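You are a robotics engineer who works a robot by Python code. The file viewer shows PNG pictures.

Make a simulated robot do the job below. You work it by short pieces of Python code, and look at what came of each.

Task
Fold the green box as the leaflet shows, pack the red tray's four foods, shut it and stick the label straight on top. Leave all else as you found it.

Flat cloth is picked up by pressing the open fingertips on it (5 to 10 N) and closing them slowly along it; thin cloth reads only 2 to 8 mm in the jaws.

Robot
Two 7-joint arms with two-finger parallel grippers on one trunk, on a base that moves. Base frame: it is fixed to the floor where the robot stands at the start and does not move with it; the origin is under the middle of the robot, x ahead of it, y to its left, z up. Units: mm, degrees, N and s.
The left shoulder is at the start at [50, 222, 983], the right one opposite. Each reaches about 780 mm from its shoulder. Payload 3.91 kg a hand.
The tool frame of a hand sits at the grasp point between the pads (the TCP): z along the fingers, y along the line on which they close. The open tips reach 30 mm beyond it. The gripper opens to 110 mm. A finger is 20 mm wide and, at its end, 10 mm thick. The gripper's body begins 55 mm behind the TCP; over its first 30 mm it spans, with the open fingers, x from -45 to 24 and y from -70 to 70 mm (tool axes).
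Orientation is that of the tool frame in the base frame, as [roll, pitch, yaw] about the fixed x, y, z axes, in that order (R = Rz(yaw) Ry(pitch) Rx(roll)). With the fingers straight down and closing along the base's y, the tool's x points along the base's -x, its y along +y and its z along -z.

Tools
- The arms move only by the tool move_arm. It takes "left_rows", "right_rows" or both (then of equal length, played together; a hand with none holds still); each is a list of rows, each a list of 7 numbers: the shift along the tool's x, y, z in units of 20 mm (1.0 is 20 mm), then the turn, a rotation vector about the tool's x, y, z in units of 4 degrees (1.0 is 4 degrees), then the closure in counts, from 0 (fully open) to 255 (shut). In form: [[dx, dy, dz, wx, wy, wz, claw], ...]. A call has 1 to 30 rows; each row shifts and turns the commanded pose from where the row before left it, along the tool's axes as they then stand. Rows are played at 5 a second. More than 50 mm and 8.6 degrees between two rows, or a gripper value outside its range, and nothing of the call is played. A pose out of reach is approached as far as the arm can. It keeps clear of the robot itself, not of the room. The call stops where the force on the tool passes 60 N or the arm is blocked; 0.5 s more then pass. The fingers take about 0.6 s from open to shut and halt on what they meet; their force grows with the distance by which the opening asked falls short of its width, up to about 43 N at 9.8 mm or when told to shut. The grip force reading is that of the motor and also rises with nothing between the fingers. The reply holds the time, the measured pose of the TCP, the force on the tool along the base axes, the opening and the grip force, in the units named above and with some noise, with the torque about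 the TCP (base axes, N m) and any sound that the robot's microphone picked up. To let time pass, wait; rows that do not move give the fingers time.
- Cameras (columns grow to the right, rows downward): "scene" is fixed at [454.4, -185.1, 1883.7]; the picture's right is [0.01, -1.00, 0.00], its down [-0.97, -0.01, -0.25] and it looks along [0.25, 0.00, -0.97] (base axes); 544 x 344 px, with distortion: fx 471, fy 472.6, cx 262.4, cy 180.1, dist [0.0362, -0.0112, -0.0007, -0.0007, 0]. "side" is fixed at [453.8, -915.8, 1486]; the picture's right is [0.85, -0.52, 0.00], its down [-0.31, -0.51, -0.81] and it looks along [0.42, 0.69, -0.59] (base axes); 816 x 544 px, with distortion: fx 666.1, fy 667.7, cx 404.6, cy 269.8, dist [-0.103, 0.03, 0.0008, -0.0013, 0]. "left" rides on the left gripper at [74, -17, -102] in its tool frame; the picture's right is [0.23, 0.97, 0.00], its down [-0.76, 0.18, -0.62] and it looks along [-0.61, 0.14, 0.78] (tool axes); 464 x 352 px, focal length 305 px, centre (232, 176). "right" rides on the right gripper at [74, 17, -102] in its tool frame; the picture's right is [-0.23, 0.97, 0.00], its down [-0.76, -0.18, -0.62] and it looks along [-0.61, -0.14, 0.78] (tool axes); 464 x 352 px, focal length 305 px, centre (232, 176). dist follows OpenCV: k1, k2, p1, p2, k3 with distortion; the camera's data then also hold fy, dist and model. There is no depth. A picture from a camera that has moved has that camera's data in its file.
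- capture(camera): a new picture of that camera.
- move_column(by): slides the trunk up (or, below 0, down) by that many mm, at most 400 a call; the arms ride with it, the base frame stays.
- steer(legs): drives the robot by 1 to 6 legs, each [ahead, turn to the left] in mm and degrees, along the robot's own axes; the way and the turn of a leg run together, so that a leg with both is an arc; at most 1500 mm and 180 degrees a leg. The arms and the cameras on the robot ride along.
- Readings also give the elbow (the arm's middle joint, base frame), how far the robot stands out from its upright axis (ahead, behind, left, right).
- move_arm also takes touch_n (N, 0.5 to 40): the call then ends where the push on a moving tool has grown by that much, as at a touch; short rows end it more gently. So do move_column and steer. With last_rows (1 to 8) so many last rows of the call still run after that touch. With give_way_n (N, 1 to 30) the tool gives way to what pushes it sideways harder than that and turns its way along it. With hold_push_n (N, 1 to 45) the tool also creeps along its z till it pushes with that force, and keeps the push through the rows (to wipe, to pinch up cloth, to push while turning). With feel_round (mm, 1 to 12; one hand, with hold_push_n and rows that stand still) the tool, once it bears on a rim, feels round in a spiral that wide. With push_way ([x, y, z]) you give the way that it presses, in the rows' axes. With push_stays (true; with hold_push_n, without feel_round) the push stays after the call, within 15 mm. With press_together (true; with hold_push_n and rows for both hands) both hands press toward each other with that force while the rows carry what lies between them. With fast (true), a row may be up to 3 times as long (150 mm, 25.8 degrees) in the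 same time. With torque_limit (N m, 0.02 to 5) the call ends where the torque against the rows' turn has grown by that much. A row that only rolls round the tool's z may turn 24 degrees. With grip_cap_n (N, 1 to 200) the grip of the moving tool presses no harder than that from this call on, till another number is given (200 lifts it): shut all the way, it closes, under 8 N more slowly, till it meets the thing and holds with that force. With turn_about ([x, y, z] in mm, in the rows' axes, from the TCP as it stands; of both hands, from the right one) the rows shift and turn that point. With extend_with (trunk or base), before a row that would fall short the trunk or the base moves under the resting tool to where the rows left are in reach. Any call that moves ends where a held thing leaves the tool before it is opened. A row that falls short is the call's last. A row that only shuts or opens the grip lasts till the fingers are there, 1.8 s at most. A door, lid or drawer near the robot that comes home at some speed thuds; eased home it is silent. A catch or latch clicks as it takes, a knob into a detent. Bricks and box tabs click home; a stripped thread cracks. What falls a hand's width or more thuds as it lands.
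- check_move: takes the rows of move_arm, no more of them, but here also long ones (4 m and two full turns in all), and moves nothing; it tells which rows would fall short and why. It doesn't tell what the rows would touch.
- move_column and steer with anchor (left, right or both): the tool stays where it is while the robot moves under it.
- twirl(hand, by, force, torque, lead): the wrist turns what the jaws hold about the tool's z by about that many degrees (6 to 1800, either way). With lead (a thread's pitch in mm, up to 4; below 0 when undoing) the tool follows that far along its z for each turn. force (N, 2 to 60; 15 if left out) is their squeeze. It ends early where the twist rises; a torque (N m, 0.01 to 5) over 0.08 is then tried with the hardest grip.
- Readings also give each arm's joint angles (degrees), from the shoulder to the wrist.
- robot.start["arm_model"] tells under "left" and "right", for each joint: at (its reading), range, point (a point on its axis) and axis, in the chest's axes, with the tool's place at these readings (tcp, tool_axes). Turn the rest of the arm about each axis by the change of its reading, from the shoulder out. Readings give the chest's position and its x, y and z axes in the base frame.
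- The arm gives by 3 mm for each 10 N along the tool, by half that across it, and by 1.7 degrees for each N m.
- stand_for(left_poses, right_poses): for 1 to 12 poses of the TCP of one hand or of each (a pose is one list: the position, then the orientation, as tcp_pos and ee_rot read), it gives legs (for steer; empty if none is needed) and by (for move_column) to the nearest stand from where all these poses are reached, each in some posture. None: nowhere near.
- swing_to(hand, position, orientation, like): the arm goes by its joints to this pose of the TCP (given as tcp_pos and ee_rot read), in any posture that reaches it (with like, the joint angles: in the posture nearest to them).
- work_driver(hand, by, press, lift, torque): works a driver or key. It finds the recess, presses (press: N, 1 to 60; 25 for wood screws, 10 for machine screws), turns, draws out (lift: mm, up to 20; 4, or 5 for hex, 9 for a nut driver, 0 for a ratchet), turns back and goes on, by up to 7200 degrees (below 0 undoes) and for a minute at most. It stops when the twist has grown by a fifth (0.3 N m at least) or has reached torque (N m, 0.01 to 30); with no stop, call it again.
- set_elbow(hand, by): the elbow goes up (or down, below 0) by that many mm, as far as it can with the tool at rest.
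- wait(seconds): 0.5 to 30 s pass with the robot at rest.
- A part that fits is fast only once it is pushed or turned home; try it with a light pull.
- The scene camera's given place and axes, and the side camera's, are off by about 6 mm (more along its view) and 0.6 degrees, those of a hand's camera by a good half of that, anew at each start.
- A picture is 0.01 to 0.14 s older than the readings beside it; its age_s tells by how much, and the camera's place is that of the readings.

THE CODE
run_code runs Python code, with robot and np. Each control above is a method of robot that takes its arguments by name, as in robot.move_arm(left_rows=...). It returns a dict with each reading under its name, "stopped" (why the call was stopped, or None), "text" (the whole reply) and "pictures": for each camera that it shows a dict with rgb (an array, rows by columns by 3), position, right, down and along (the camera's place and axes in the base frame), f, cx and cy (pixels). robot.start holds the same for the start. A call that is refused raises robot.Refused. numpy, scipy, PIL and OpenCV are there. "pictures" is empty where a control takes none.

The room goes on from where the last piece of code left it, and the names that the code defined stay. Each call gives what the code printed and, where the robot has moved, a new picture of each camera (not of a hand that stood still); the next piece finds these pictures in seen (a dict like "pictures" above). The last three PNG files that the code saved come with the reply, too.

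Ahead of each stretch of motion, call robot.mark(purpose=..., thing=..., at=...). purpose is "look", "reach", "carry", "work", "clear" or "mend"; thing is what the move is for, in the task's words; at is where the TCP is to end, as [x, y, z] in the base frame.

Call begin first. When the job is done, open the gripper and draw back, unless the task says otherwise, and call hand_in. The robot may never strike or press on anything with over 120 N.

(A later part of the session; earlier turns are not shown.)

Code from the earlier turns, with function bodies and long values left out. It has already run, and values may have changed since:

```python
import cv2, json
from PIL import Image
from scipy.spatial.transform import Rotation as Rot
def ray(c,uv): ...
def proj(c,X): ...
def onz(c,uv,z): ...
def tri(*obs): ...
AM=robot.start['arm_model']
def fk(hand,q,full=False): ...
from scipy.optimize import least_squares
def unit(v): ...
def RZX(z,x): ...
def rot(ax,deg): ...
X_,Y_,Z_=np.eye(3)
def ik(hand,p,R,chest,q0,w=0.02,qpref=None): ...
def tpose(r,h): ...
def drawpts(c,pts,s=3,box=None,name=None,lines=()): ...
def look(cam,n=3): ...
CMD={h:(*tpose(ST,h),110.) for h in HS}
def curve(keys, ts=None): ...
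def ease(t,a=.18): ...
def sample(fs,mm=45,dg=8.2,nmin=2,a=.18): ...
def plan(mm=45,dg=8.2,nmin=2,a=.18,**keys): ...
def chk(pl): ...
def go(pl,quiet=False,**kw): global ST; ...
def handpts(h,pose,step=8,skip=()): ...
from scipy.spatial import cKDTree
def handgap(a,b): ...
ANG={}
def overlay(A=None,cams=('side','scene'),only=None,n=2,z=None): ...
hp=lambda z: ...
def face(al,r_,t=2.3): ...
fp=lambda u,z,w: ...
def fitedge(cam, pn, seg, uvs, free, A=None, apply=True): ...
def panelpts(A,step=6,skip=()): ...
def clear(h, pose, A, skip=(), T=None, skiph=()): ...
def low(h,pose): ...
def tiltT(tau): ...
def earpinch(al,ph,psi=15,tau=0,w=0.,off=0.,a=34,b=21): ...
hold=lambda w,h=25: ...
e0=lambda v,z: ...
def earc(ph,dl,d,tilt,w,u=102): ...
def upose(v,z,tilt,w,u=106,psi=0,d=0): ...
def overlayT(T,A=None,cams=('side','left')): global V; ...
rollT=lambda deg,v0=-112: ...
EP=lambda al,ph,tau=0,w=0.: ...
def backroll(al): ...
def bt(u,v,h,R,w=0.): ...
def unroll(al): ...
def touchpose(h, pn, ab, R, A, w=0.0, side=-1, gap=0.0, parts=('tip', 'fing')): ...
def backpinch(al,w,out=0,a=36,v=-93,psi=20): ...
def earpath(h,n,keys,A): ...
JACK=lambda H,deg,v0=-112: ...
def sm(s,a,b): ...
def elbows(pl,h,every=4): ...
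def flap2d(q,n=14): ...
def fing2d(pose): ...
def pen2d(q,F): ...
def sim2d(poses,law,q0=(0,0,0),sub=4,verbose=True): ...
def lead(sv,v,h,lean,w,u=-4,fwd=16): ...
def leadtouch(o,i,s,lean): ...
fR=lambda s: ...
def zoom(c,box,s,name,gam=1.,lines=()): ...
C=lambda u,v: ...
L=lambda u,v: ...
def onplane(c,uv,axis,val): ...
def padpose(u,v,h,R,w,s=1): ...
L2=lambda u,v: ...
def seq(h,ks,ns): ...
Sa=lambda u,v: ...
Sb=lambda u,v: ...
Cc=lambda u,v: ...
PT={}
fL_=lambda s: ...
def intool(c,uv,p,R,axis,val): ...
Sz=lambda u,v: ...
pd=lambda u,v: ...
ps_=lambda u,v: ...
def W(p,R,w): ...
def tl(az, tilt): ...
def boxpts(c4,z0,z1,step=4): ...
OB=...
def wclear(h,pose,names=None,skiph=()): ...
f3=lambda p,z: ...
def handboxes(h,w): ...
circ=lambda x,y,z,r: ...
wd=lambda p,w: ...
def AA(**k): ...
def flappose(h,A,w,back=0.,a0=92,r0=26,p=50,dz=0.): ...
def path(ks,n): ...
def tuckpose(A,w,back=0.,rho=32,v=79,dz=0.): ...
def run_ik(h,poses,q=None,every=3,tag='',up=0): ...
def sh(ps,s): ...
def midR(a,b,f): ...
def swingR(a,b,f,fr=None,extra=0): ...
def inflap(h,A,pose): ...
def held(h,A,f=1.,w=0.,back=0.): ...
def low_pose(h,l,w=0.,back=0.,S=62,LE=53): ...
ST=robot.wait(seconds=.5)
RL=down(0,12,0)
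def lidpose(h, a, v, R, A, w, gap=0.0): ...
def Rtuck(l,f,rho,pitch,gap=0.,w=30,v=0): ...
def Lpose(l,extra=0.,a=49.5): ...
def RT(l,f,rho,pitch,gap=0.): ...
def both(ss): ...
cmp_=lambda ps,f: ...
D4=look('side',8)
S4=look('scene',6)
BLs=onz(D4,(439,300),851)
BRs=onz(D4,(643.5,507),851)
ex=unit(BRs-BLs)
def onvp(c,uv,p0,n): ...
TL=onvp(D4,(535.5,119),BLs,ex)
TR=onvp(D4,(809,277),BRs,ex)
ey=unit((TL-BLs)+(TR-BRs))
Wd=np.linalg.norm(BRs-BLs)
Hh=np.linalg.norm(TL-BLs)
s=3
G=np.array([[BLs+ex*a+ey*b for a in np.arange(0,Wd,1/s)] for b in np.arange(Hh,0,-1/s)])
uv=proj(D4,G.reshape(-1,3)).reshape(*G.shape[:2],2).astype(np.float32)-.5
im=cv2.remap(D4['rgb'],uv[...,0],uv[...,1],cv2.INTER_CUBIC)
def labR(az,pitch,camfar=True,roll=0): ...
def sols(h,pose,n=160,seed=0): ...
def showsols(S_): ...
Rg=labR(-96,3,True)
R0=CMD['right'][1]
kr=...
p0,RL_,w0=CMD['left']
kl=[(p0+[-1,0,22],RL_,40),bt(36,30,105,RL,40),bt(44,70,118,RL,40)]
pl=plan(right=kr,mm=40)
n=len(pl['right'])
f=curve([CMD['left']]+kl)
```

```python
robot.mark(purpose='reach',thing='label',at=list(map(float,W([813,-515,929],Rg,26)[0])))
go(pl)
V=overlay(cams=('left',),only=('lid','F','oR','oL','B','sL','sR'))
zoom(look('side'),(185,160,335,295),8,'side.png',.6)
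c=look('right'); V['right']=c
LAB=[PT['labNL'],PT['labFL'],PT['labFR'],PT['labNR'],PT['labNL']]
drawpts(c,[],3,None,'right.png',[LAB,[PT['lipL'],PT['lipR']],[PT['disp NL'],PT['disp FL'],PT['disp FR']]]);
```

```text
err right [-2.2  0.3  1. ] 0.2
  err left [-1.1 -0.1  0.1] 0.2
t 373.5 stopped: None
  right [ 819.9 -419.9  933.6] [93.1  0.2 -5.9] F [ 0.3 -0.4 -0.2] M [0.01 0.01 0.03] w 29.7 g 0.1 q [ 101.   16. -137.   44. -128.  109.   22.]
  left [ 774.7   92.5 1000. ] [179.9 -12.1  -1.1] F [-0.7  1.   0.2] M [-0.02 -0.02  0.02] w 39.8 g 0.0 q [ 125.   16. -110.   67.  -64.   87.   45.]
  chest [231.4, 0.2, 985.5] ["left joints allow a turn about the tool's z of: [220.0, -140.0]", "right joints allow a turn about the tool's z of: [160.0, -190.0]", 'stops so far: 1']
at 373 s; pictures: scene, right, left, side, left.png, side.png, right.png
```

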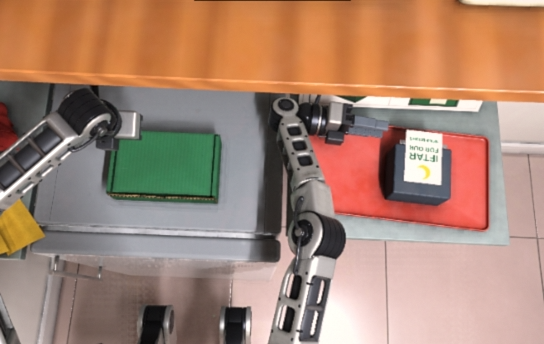

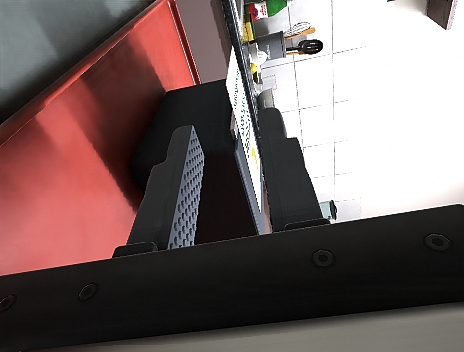

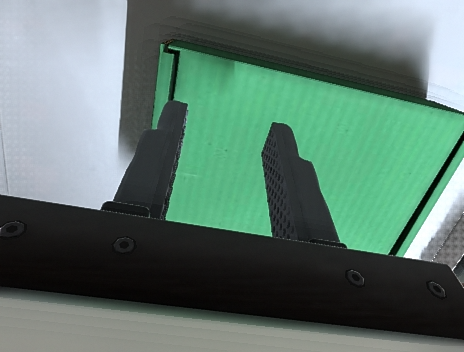

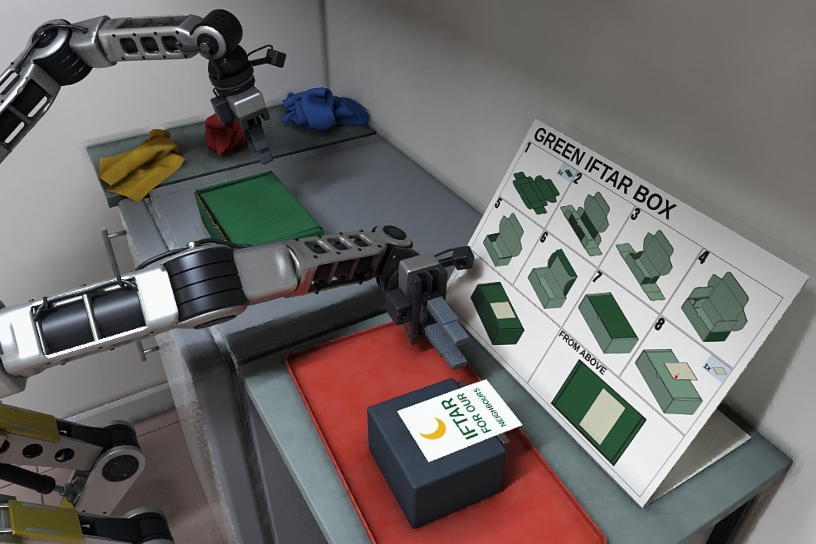

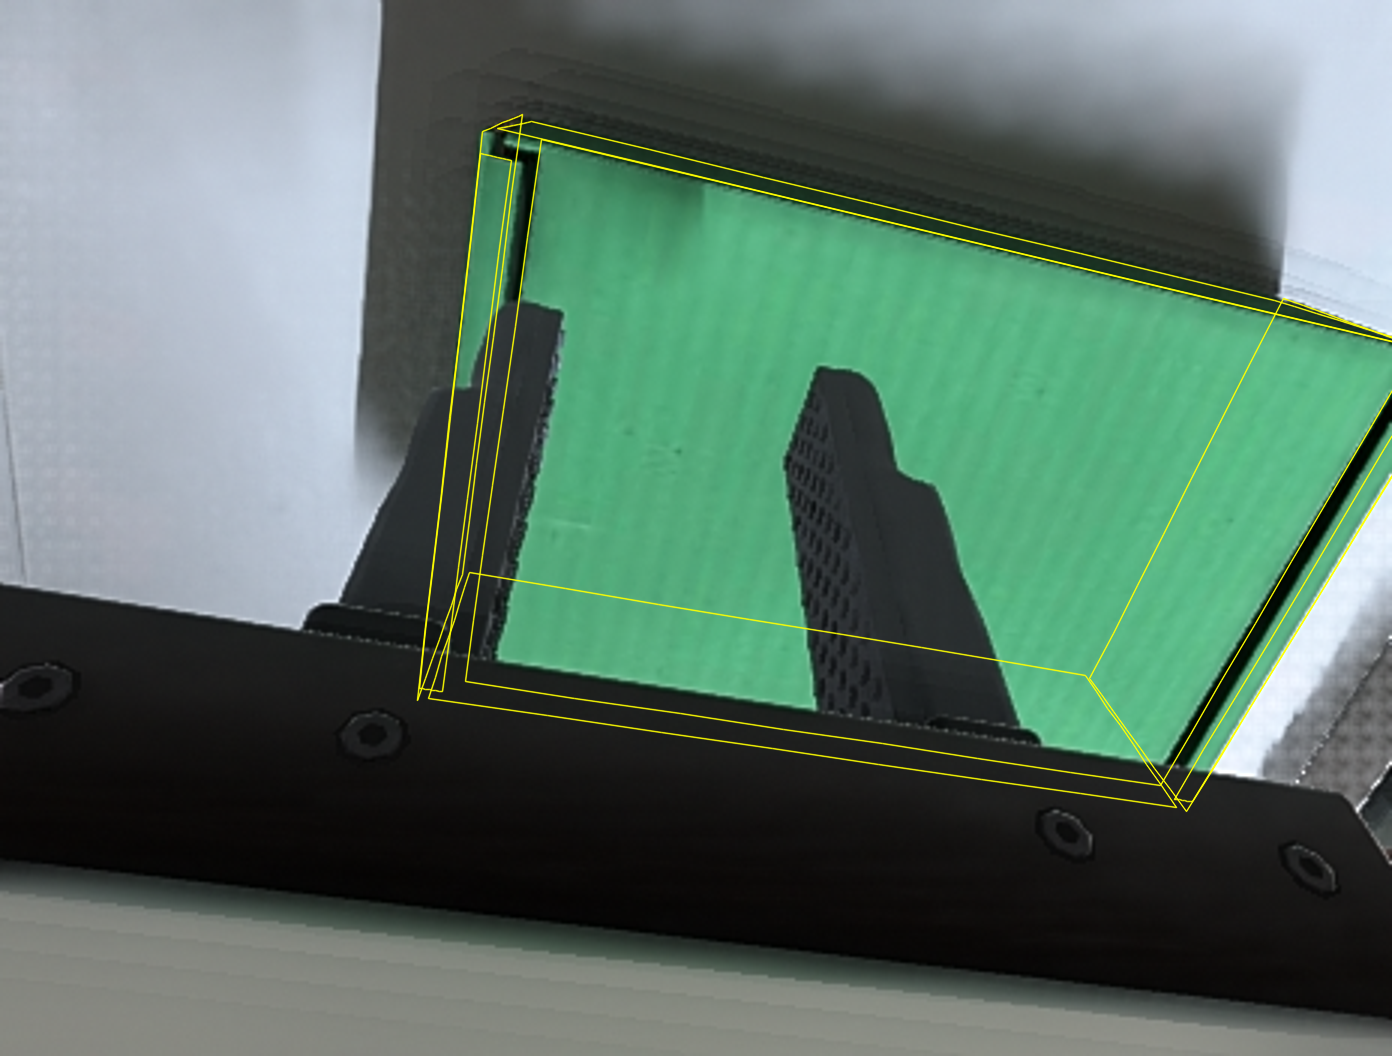

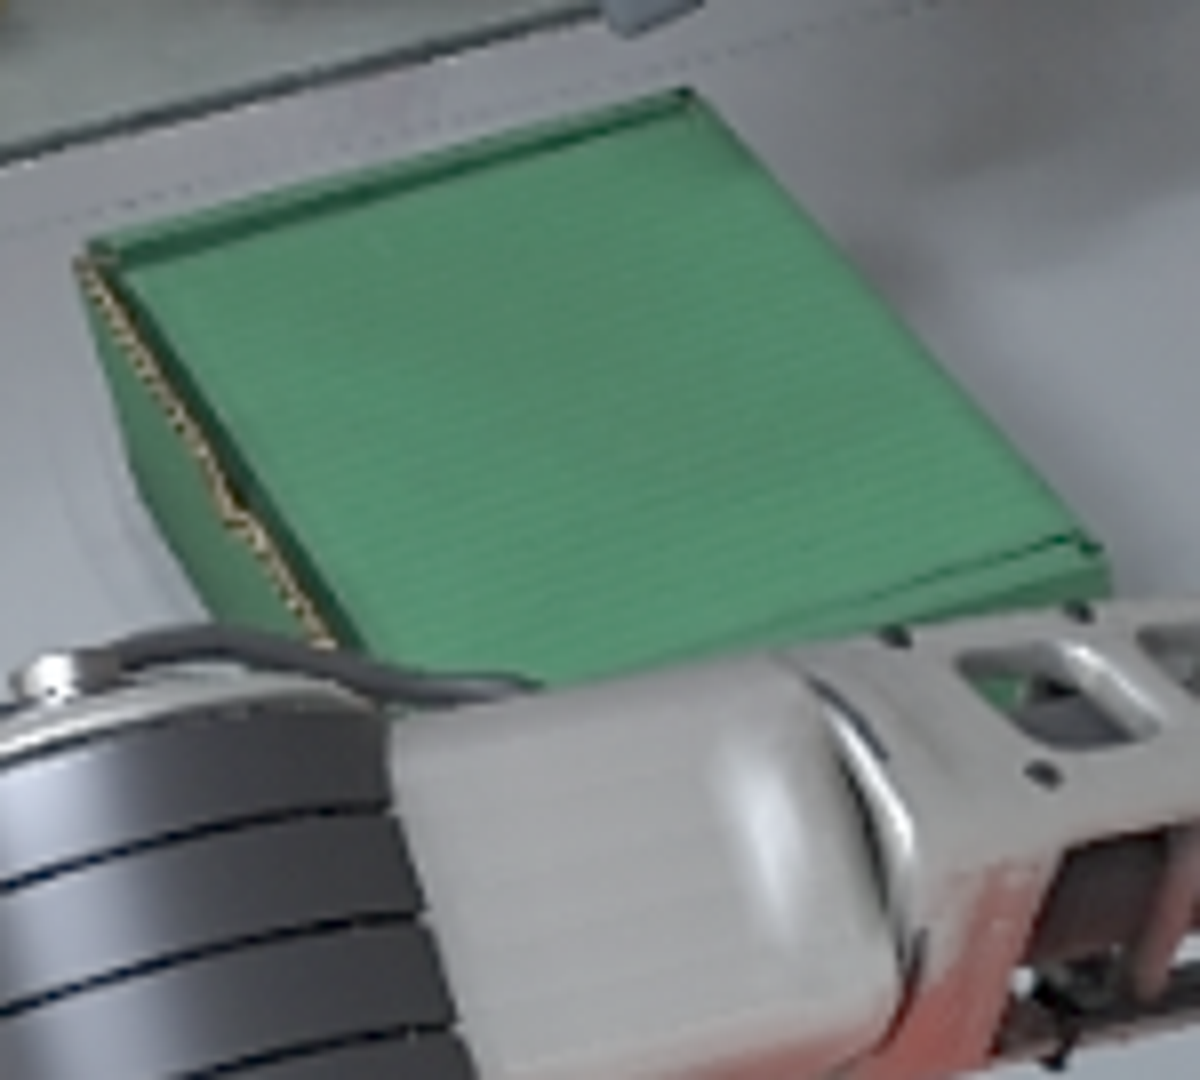

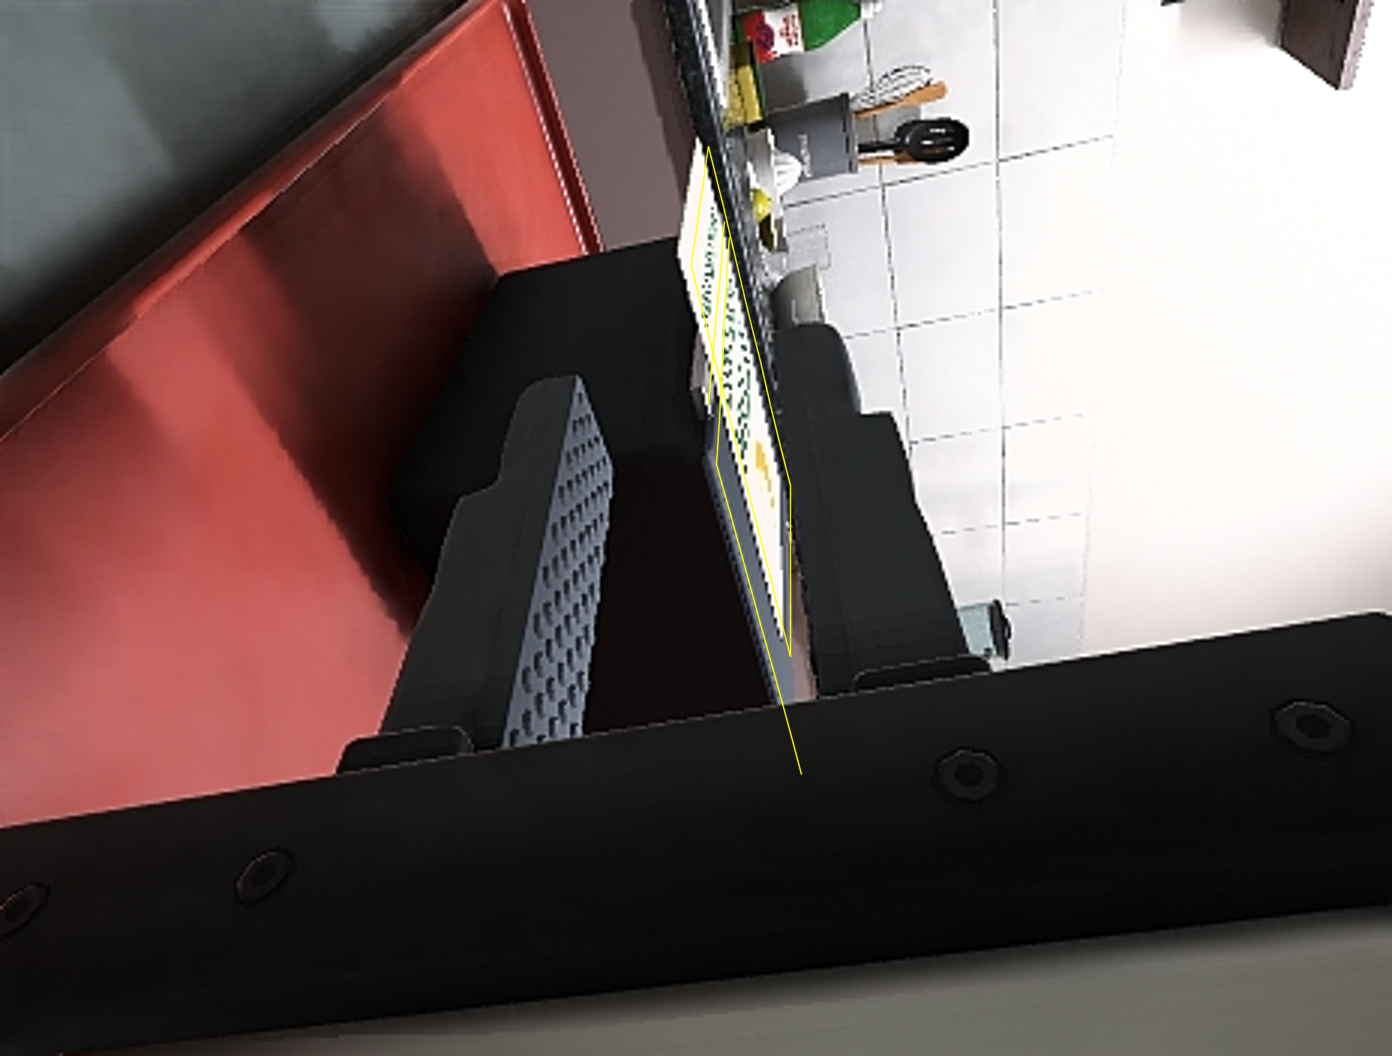

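```python
p,R=tpose(ST,'right')
for loc,uv in [((10,-14.85,30),(581,376)),((-10,-14.85,30),(613,472)),((10,14.85,30),(776,331))]:
    print(loc,(proj(c,p+R@loc)[0]*3).round(),uv)
D5=look('side',6); S5=look('scene',6)
for n,uv,ud in [('FL',(678,255),pd(642,115)),('FR',(702,138),pd(860,390)),('NL',(781,636),pd(103,308))]:
    X,e=tri((c,np.array(uv)/3),(D5,ud)); print(n,X.round(1),np.round(e,1),'tool',(R.T@(X-p)).round(1))
print('side sees fingertip corners', [(proj(D5,p+R@l)[0]).round(1) for l in [(10,24.85,30),(-10,24.85,30)]])
zoom(D5,(410,300,530,440),9,'side.png',.7,[[p+R@l for l in [(10,24.85,2),(10,24.85,30),(-10,24.85,30),(-10,24.85,2)]],[p+R@l for l in [(10,14.85,30),(-10,14.85,30),(-10,14.85,0)]],LAB]);
```

```text
(10, -14.85, 30) [603. 390.] (581, 376)
(-10, -14.85, 30) [637. 488.] (613, 472)
(10, 14.85, 30) [787. 350.] (776, 331)
FL [ 822.2 -495.   926.5] [1.1 1.1] tool [10.  -3.  74.7]
FR [ 813.6 -571.4  927.7] [0.8 0.8] tool [  9.3   2.3 151.5]
NL [ 708.  -486.4  928.2] [2.8 2.8] tool [-104.5   -1.6   77.8]
side sees fingertip corners [array([471., 337.]), array([456.1, 341.9])]
at 373 s; pictures: side.png
```

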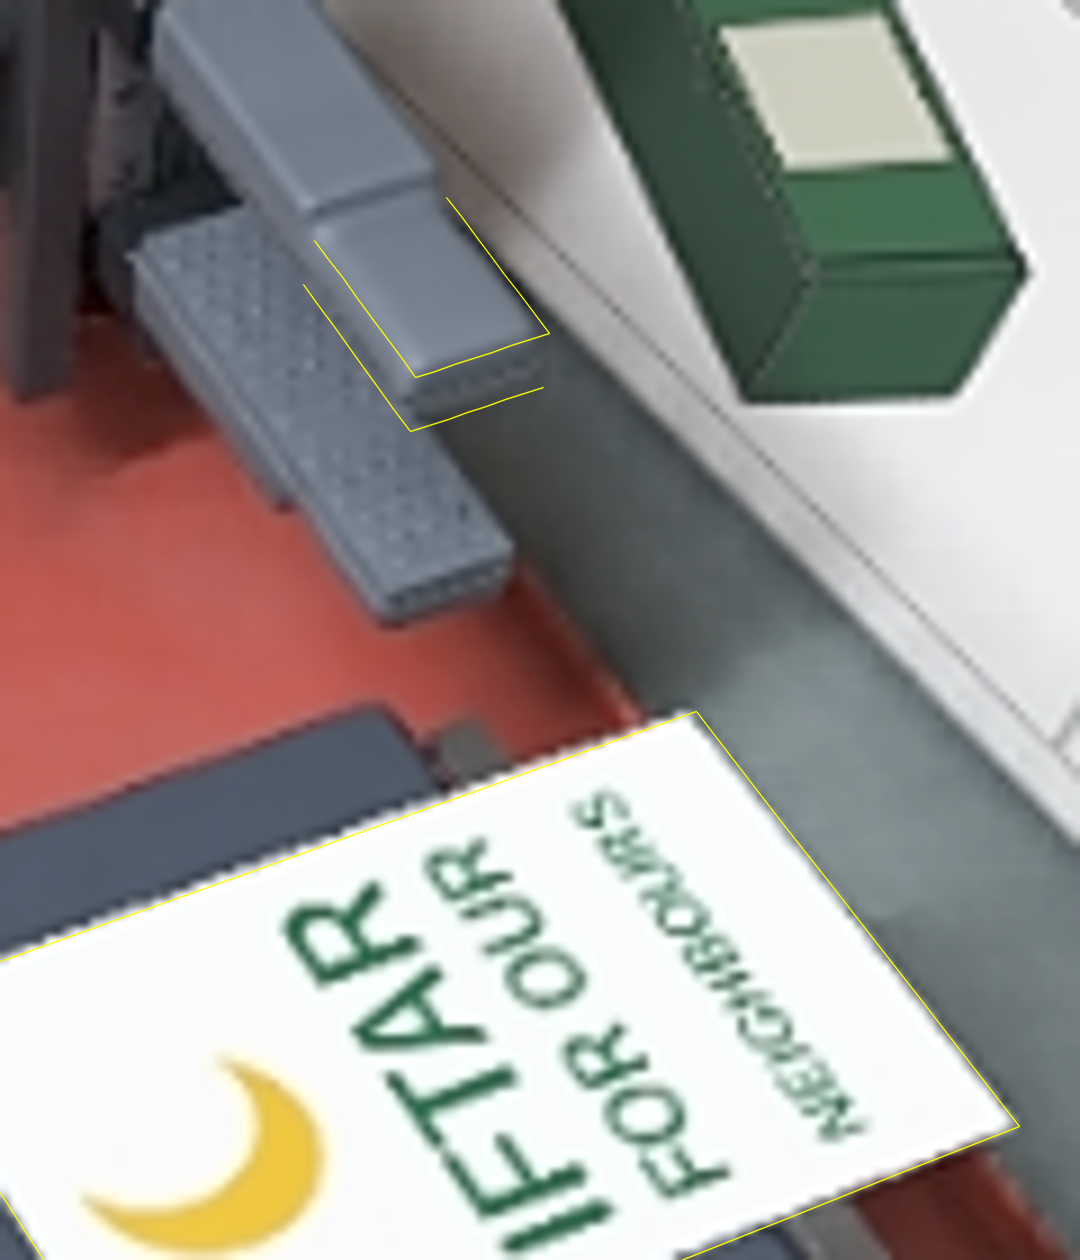

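```python
Rg=labR(-96,2,True); g=np.array([813.2,-515,928.2])
go(plan(right=[W(g+[3.3,30,1],Rg,26),W(g,Rg,22)],mm=18))
assert not ST['stopped'] and np.linalg.norm(ST['right_wrist_force'])<3
go({'right':[W(g,Rg,0)]},grip_cap_n=25)
GP=tpose(ST,'right')
robot.mark(purpose='carry',thing='label',at=[690,-45,940])
go({'right':seq('right',[W(g+[2,0,12],Rg,0)],[3])},touch_n=8)
zoom(look('side'),(380,320,560,480),7,'side.png',.8); drawpts(look('right'),[],3,None,'right.png');
```

```text
err right [-1.  -0.4  0.9] 0.2
t 375.1 stopped: None
  right [ 815.3 -485.6  930.1] [91.9 -0.1 -5.9] F [-1.1 -0.4  0.2] M [-0.02  0.01  0.  ] w 21.9 g 0.1 q [ 100.   23. -136.   43. -134.  104.   21.]
  chest [232.8, -0.1, 983.8] ["right joints allow a turn about the tool's z of: [160.0, -190.0]", 'stops so far: 1']
  err right [-1.2 -0.6  1.3] 0.2
t 376.0 stopped: None
  right [ 815.1 -485.8  930.5] [91.8  0.  -5.9] F [ 0.2 -0.7  3.2] M [-0.06  0.05  0.11] w 0.0 g 33.8 q [ 100.   23. -136.   43. -134.  104.   20.]
  chest [232.7, 0.1, 983.9] ["right joints allow a turn about the tool's z of: [160.0, -190.0]", 'stops so far: 1']
  err right [-1.7  1.6  0.8] 0.2
t 377.1 stopped: None
  right [ 816.6 -483.6  942. ] [91.8 -0.1 -6. ] F [-0.2 -0.6 -0.3] M [-0.01  0.01  0.  ] w 0.0 g 33.7 q [ 102.   23. -136.   43. -134.  104.   19.]
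  chest [232.8, 0.0, 983.8] ["right joints allow a turn about the tool's z of: [160.0, -190.0]", 'stops so far: 1']
at 377 s; pictures: scene, right, side, side.png, right.png
```

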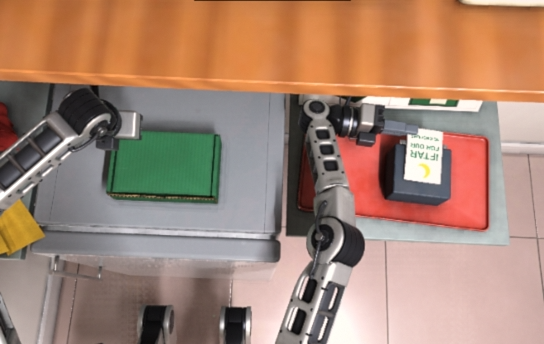

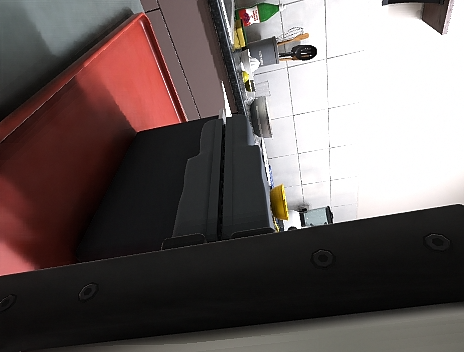

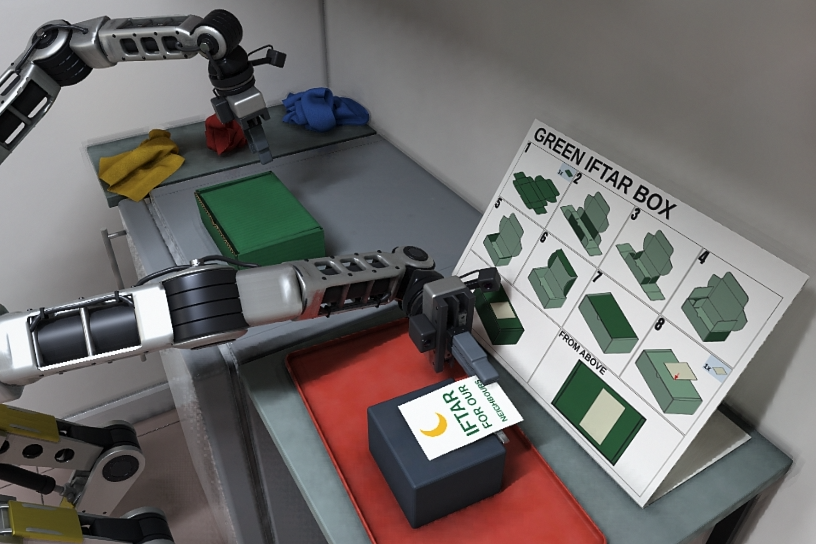

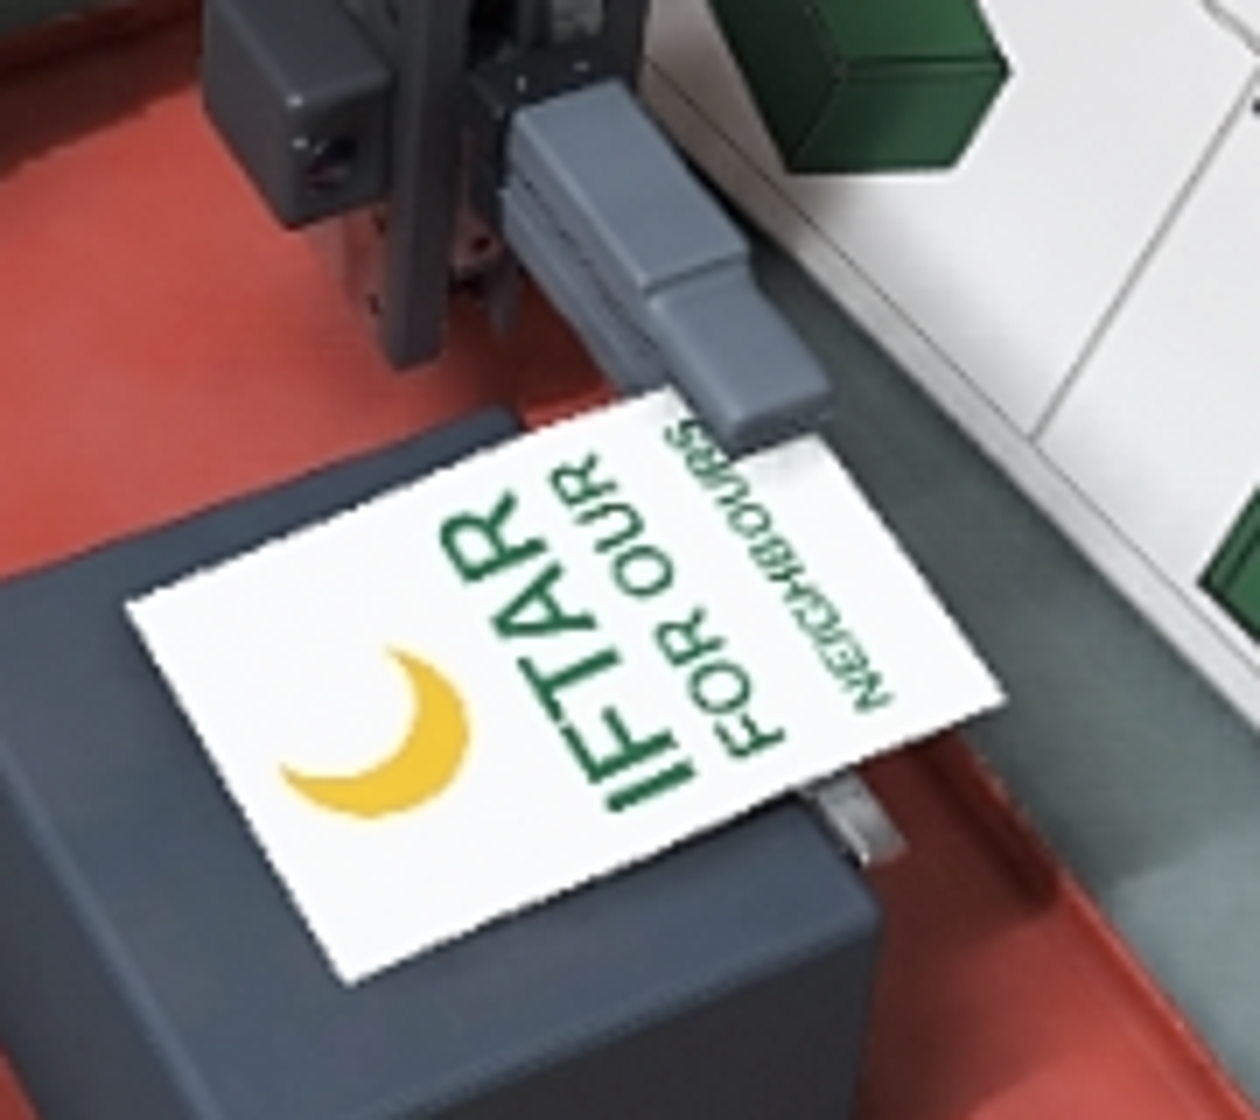

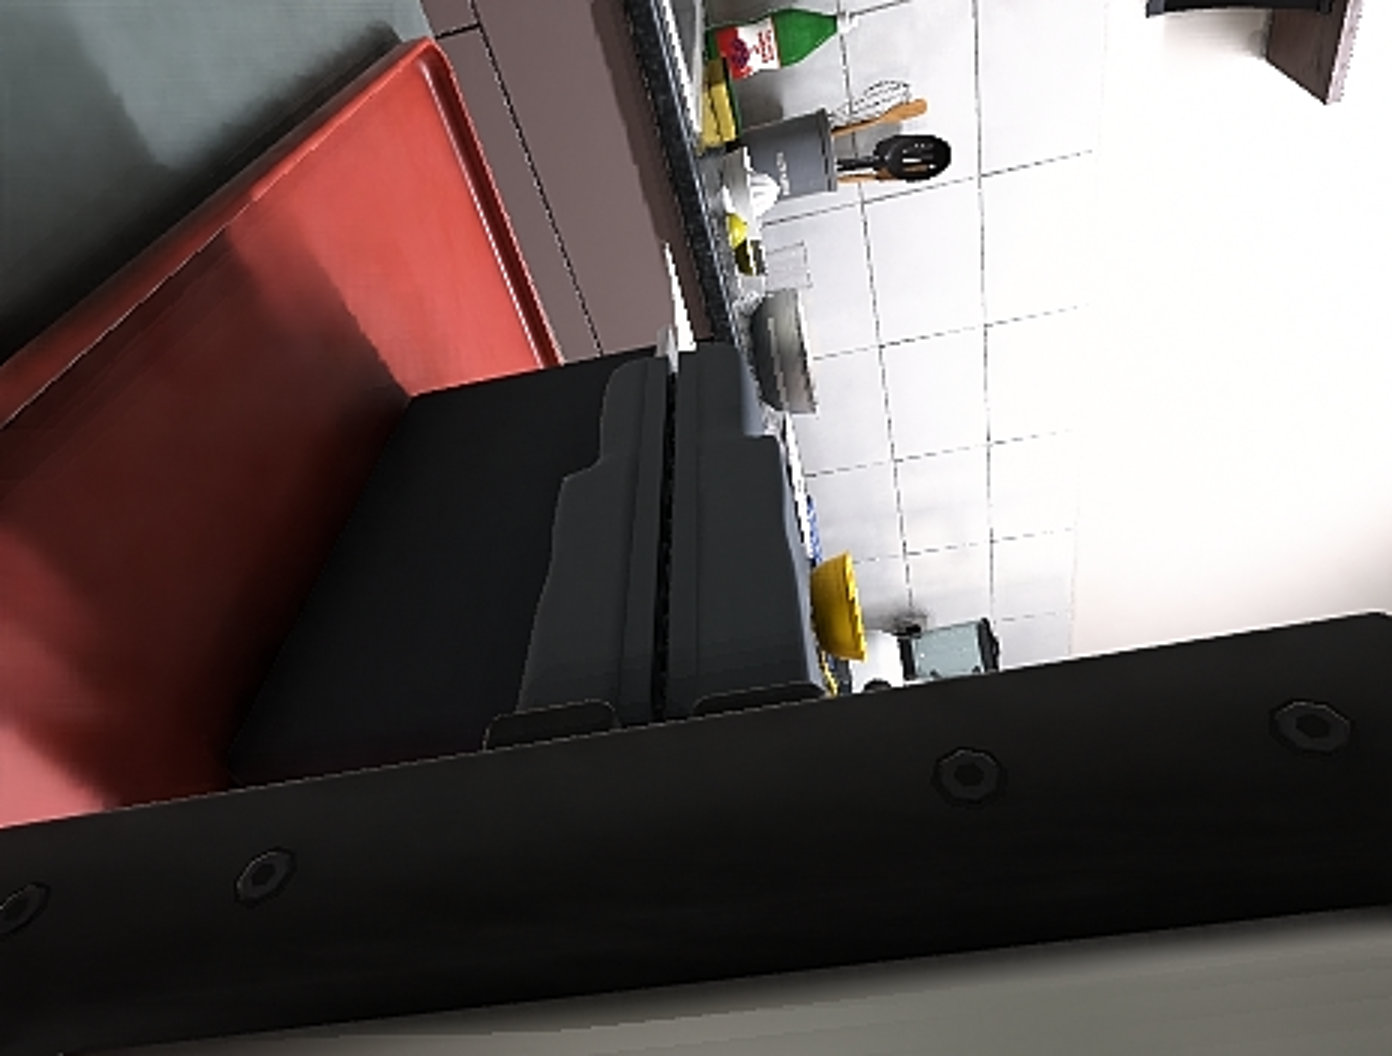

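```python
pl=plan(right=[W(g+[2,8,45],Rg,0),W([800,-455,1020],labR(-88,2,True),0)],mm=25); chk(pl)
print(min(wclear('right',p,['leaf','disp'])[0] for p in pl['right']))
go(pl)
D6=look('side',5); S6=look('scene',5); zoom(D6,(380,240,560,420),6,'side.png',.8); zoom(S6,(350,80,480,190),9,'scene.png')
endp=bt(-47,-42,140,labR(90,2,True),0)
qa=np.array(ST['right_joint angles'],float); ch=np.array(ST['chest position'])
qb,e=ik('right',endp[0],endp[1],ch,np.array([123,35,-143,100,-128,-53,-43.])); print(qb.round(),e)
LABT=np.array([[7,0,11],[7,0,88],[-108,-15,88],[-108,-15,11]])
for s in np.linspace(0,1,11):
    q=qa+(qb-qa)*s; t,Rr,pts,_=fk('right',q,True); ps=(t+ch,Rr,0); Lb=LABT@Rr.T+ps[0]
    print(round(s,1),(ps[0]+30*Rr[:,2]).round(),Rr[:,2].round(2),'up',Rr[2,1].round(2),wclear('right',ps,['leaf','disp'])[0],'label-leaf',cKDTree(OB['leaf']).query(Lb)[0].min().round(),'lab z',Lb[:,2].min().round(),'L gap',handgap(CMD['left'],ps).round(),cKDTree(np.vstack(list(handpts('left',CMD['left']).values()))).query(Lb)[0].min().round())
```

```text
6 rows: every row is in reach
(21.6, 'disp', 'fing')
  err right [-2.2  1.6  1. ] 0.2
t 378.8 stopped: None
  right [ 796.8 -423.4 1022. ] [91.9 -0.1  2.1] F [ 0.2 -0.2  0.2] M [0.   0.   0.03] w 0.0 g 33.7 q [ 116.   27. -132.   68. -137.  113.   18.]
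  chest [233.1, -1.0, 988.0] ["right joints allow a turn about the tool's z of: [150.0, -190.0]", 'stops so far: 1']
[ 130.   37. -145.  101. -128.  -53.  -36.] 0.0017853920580331347
0.0 [ 798. -456. 1022.] [ 0.04 -1.   -0.03] up 1.0 (86.4, 'disp', 'tip') label-leaf 168.0 lab z 1005.0 L gap 230.0 470.0
0.1 [ 852. -442.  999.] [ 0.32 -0.94 -0.13] up 0.99 (79.5, 'leaf', 'cam') label-leaf 93.0 lab z 987.0 L gap 221.0 462.0
0.2 [ 897. -409.  974.] [ 0.57 -0.79 -0.23] up 0.96 (58.9, 'leaf', 'tip') label-leaf 28.0 lab z 960.0 L gap 215.0 442.0
0.3 [ 929. -360.  951.] [ 0.76 -0.57 -0.32] up 0.93 (23.4, 'leaf', 'tip') label-leaf 22.0 lab z 931.0 L gap 213.0 411.0
0.4 [ 944. -300.  931.] [ 0.87 -0.29 -0.4 ] up 0.9 (5.2, 'leaf', 'tip') label-leaf 18.0 lab z 907.0 L gap 202.0 371.0
0.5 [ 939. -234.  918.] [ 0.89  0.01 -0.45] up 0.88 (23.0, 'leaf', 'tip') label-leaf 24.0 lab z 891.0 L gap 172.0 321.0
0.6 [ 916. -168.  913.] [ 0.84  0.31 -0.45] up 0.89 (89.8, 'leaf', 'fing') label-leaf 10.0 lab z 883.0 L gap 152.0 258.0
0.7 [ 875. -109.  919.] [ 0.7   0.58 -0.42] up 0.91 (123.8, 'leaf', 'body') label-leaf 63.0 lab z 884.0 L gap 136.0 194.0
0.8 [820. -61. 934.] [ 0.5   0.8  -0.33] up 0.94 (165.5, 'leaf', 'rear') label-leaf 137.0 lab z 899.0 L gap 121.0 107.0
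0.9 [756. -30. 960.] [ 0.27  0.94 -0.2 ] up 0.98 (178.4, 'disp', 'wrist') label-leaf 209.0 lab z 930.0 L gap 87.0 42.0
1.0 [689. -18. 993.] [ 0.02  1.   -0.03] up 1.0 (187.6, 'disp', 'wrist') label-leaf 279.0 lab z 976.0 L gap 80.0 26.0
at 379 s; pictures: scene, right, side, side.png, scene.png
```

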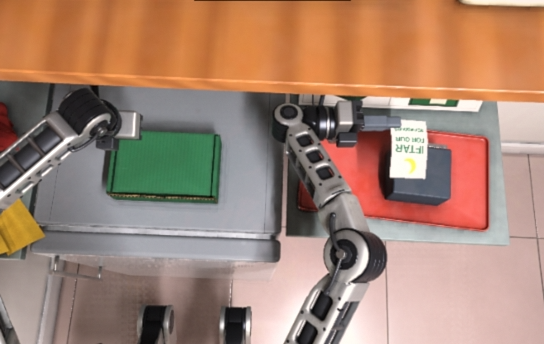

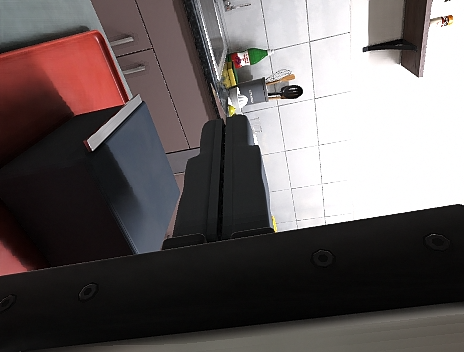

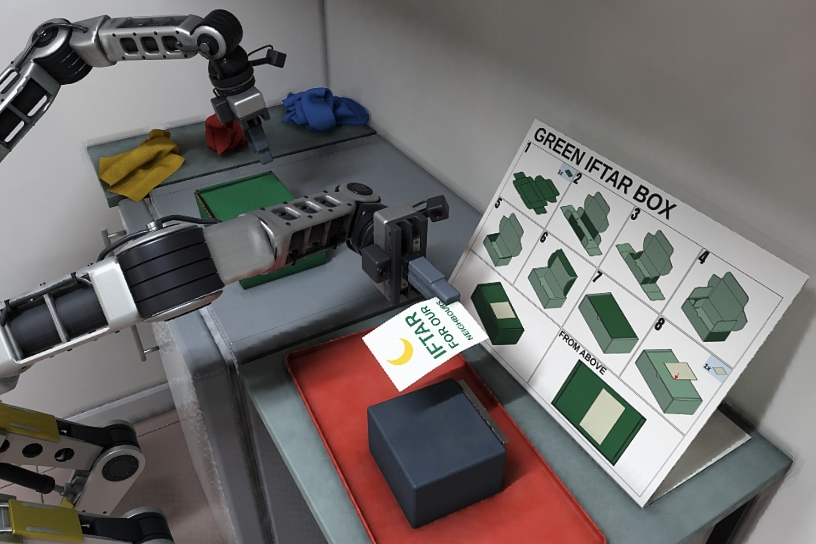

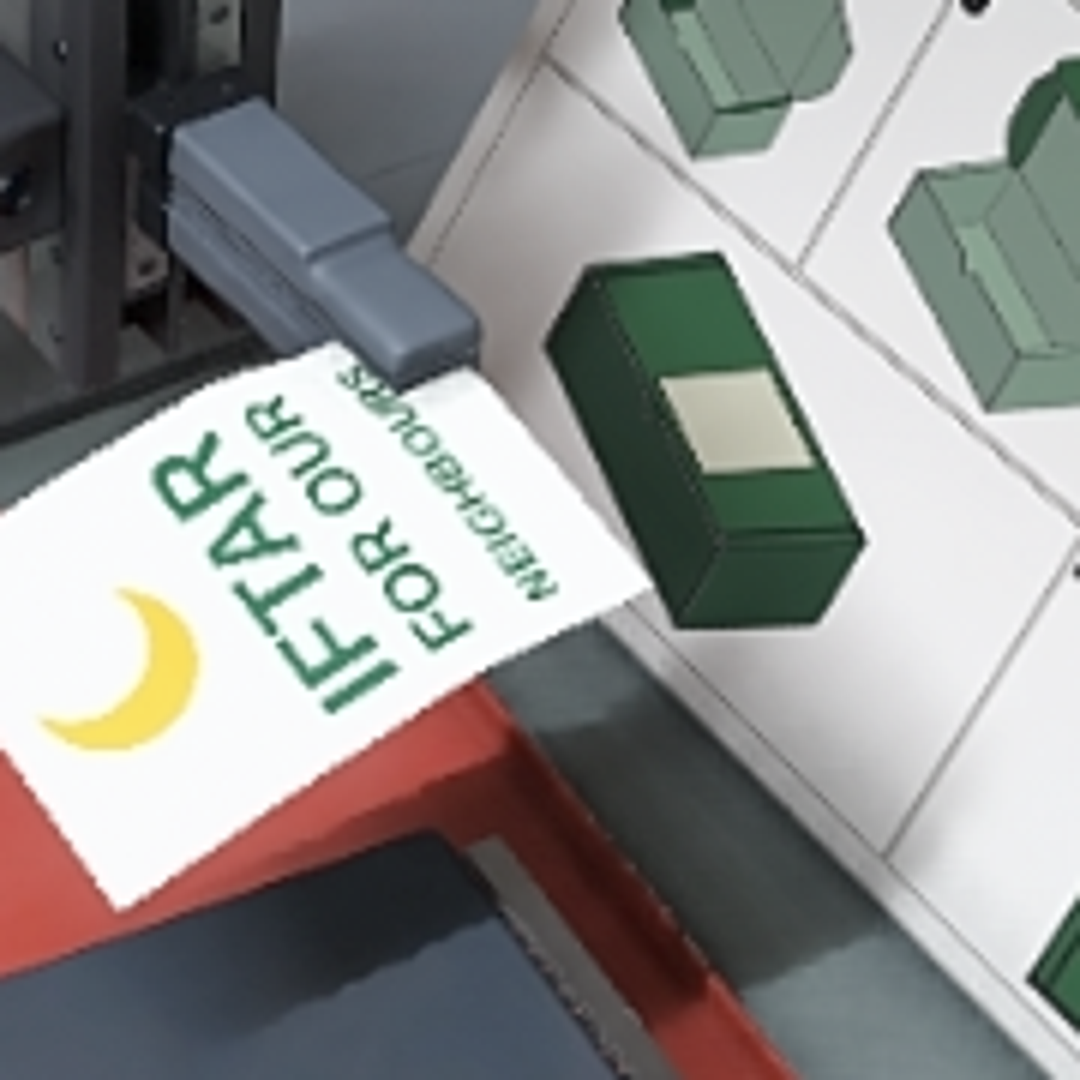

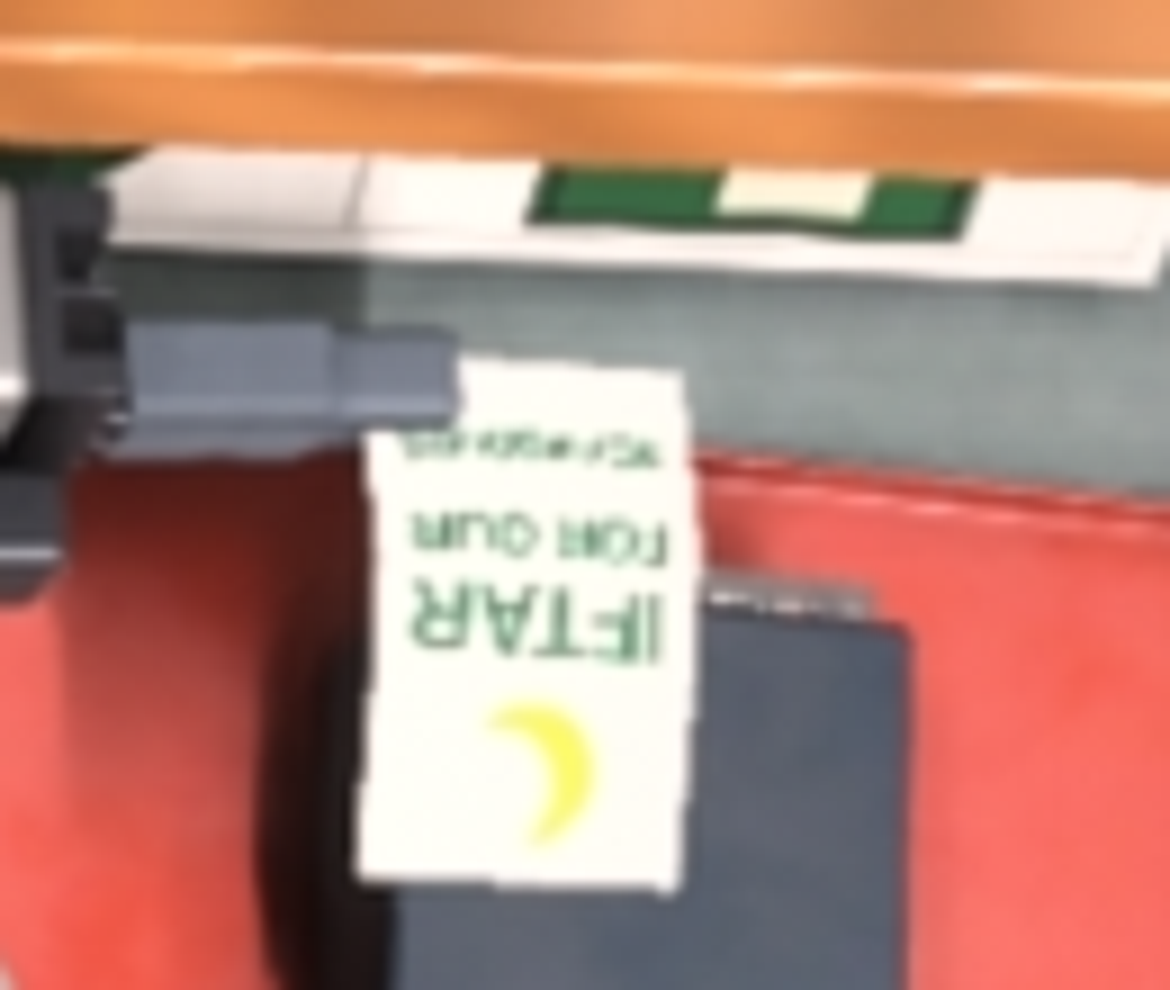

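```python
p,R=tpose(ST,'right')
pd6=lambda u,v:np.array([380+u/6,240+v/6]); ps6=lambda u,v:np.array([350+u/9,80+v/9])
for n,a,b in [('tab far',pd6(655,585),ps6(683,372)),('bend far',pd6(487,672),ps6(703,560)),('end far',pd6(122,910),ps6(678,890)),('end near',np.array([360.5,338.5]),ps6(357,878)),('bend near',pd6(215,380),ps6(378,545))]:
    X,e=tri((D6,a),(S6,b)); print(n,(R.T@(X-p)).round(1),np.round(e,1))
LABT=np.array([[7,0,11],[7,0,88],[-31,0,88],[-104,-26,88],[-104,-26,11],[-31,0,11]])
endp=bt(-47,-60,128,labR(90,2,True),0)
qb,e=ik('right',endp[0],endp[1],ch,np.array([123,35,-140,100,-130,-53,-40.])); print(qb.round(),e)
def qpath(s,d): return qa+(qb-qa)*s+np.r_[d,0,0]*np.sin(np.pi*s)
def cost(d):
    r=[]
    for s,tg in ((.25,(825,-370,1025)),(.5,(825,-235,1020)),(.75,(780,-115,1005))):
        t,Rr=fk('right',qpath(s,d)); r+=list(t+ch+30*Rr[:,2]-tg)+[150*(1-Rr[2,1])]
    return np.r_[r,.4*d]
d=least_squares(cost,np.zeros(5)).x; print(d.round())
def fq_(s): t,Rr=fk('right',qpath(s,d)); return (t+ch,Rr,0.)
e0=CMD['right'][0]-fq_(0)[0]; E0=CMD['right'][1]@fq_(0)[1].T
def fpath(s):
    a=fq_(s); return (a[0]+e0*(1-s),Rot.from_rotvec(Rot.from_matrix(E0).as_rotvec()*(1-s)).as_matrix()@a[1],0.)
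pl=sample({'right':fpath},40,8.2,2,.15); chk(pl)
LH=cKDTree(np.vstack(list(handpts('left',CMD['left']).values())))
for s in np.linspace(0,1,11):
    ps=fpath(s); Rr=ps[1]; Lb=LABT@Rr.T+ps[0]; pts=fk('right',qpath(s,d),True)[2]
    print(round(s,1),qpath(s,d).round(),(ps[0]+30*Rr[:,2]).round(),'el',(pts[3]+ch).round(),'up',Rr[2,1].round(2),wclear('right',ps,['leaf','disp'])[0],cKDTree(OB['leaf']).query(Lb)[0].min().round(),'lab z',Lb[:,2].min().round(),'L',handgap(CMD['left'],ps).round(),LH.query(Lb)[0].min().round())
```

```text
tab far [ 6.5 -9.9 85.9] [0.5 0.5]
bend far [-34.3 -10.2  87. ] [2. 2.]
end far [-104.1  -31.9   82.3] [0.4 0.4]
end near [-105.5  -17.8    6.9] [0.2 0.2]
bend near [-37.4   3.   10.7] [0.1 0.1]
[ 128.   40. -145.  101. -132.  -54.  -36.] 0.0015970473861184737
[ 34.   3. -15.  24.  27.]
29 rows: every row is in reach
0.0 [ 116.   27. -132.   68. -137.  113.   18.] [ 800. -455. 1020.] el [ 532. -347. 1097.] up 1.0 (84.4, 'disp', 'tip') 166.0 lab z 992.0 L 230.0 469.0
0.1 [ 128.   29. -138.   78. -128.   96.   13.] [ 828. -439. 1034.] el [ 501. -358. 1141.] up 0.98 (106.4, 'disp', 'tip') 130.0 lab z 1006.0 L 212.0 452.0
0.2 [ 139.   31. -144.   88. -120.   80.    7.] [ 840. -405. 1035.] el [ 466. -368. 1174.] up 0.94 (124.0, 'disp', 'tip') 106.0 lab z 1002.0 L 209.0 421.0
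0.3 [ 148.   33. -148.   97. -114.   63.    2.] [ 840. -359. 1027.] el [ 433. -378. 1194.] up 0.9 (139.3, 'leaf', 'tip') 92.0 lab z 986.0 L 223.0 378.0
0.4 [ 154.   35. -152.  103. -110.   46.   -3.] [ 835. -301. 1018.] el [ 409. -386. 1204.] up 0.87 (144.4, 'leaf', 'tip') 89.0 lab z 967.0 L 199.0 325.0
0.5 [ 157.   36. -153.  108. -108.   30.   -9.] [ 825. -239. 1013.] el [ 396. -392. 1206.] up 0.86 (153.9, 'leaf', 'tip') 89.0 lab z 954.0 L 178.0 268.0
0.6 [ 156.   37. -154.  110. -109.   13.  -14.] [ 811. -176. 1012.] el [ 396. -397. 1202.] up 0.89 (180.2, 'leaf', 'tip') 75.0 lab z 950.0 L 161.0 208.0
0.7 [ 153.   38. -153.  110. -112.   -4.  -20.] [ 792. -120. 1012.] el [ 409. -401. 1192.] up 0.92 (212.1, 'disp', 'wrist') 120.0 lab z 952.0 L 147.0 137.0
0.8 [ 146.   39. -151.  108. -118.  -21.  -25.] [ 766.  -74. 1008.] el [ 429. -403. 1176.] up 0.96 (184.3, 'disp', 'wrist') 171.0 lab z 955.0 L 106.0 79.0
0.9 [ 138.   40. -148.  105. -125.  -37.  -30.] [731. -45. 997.] el [ 454. -405. 1152.] up 0.99 (168.6, 'disp', 'wrist') 216.0 lab z 956.0 L 87.0 51.0
1.0 [ 128.   40. -145.  101. -132.  -54.  -36.] [689. -36. 981.] el [ 477. -406. 1122.] up 1.0 (167.9, 'disp', 'wrist') 259.0 lab z 953.0 L 99.0 48.0
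at 379 s; pictures: scene, side
```

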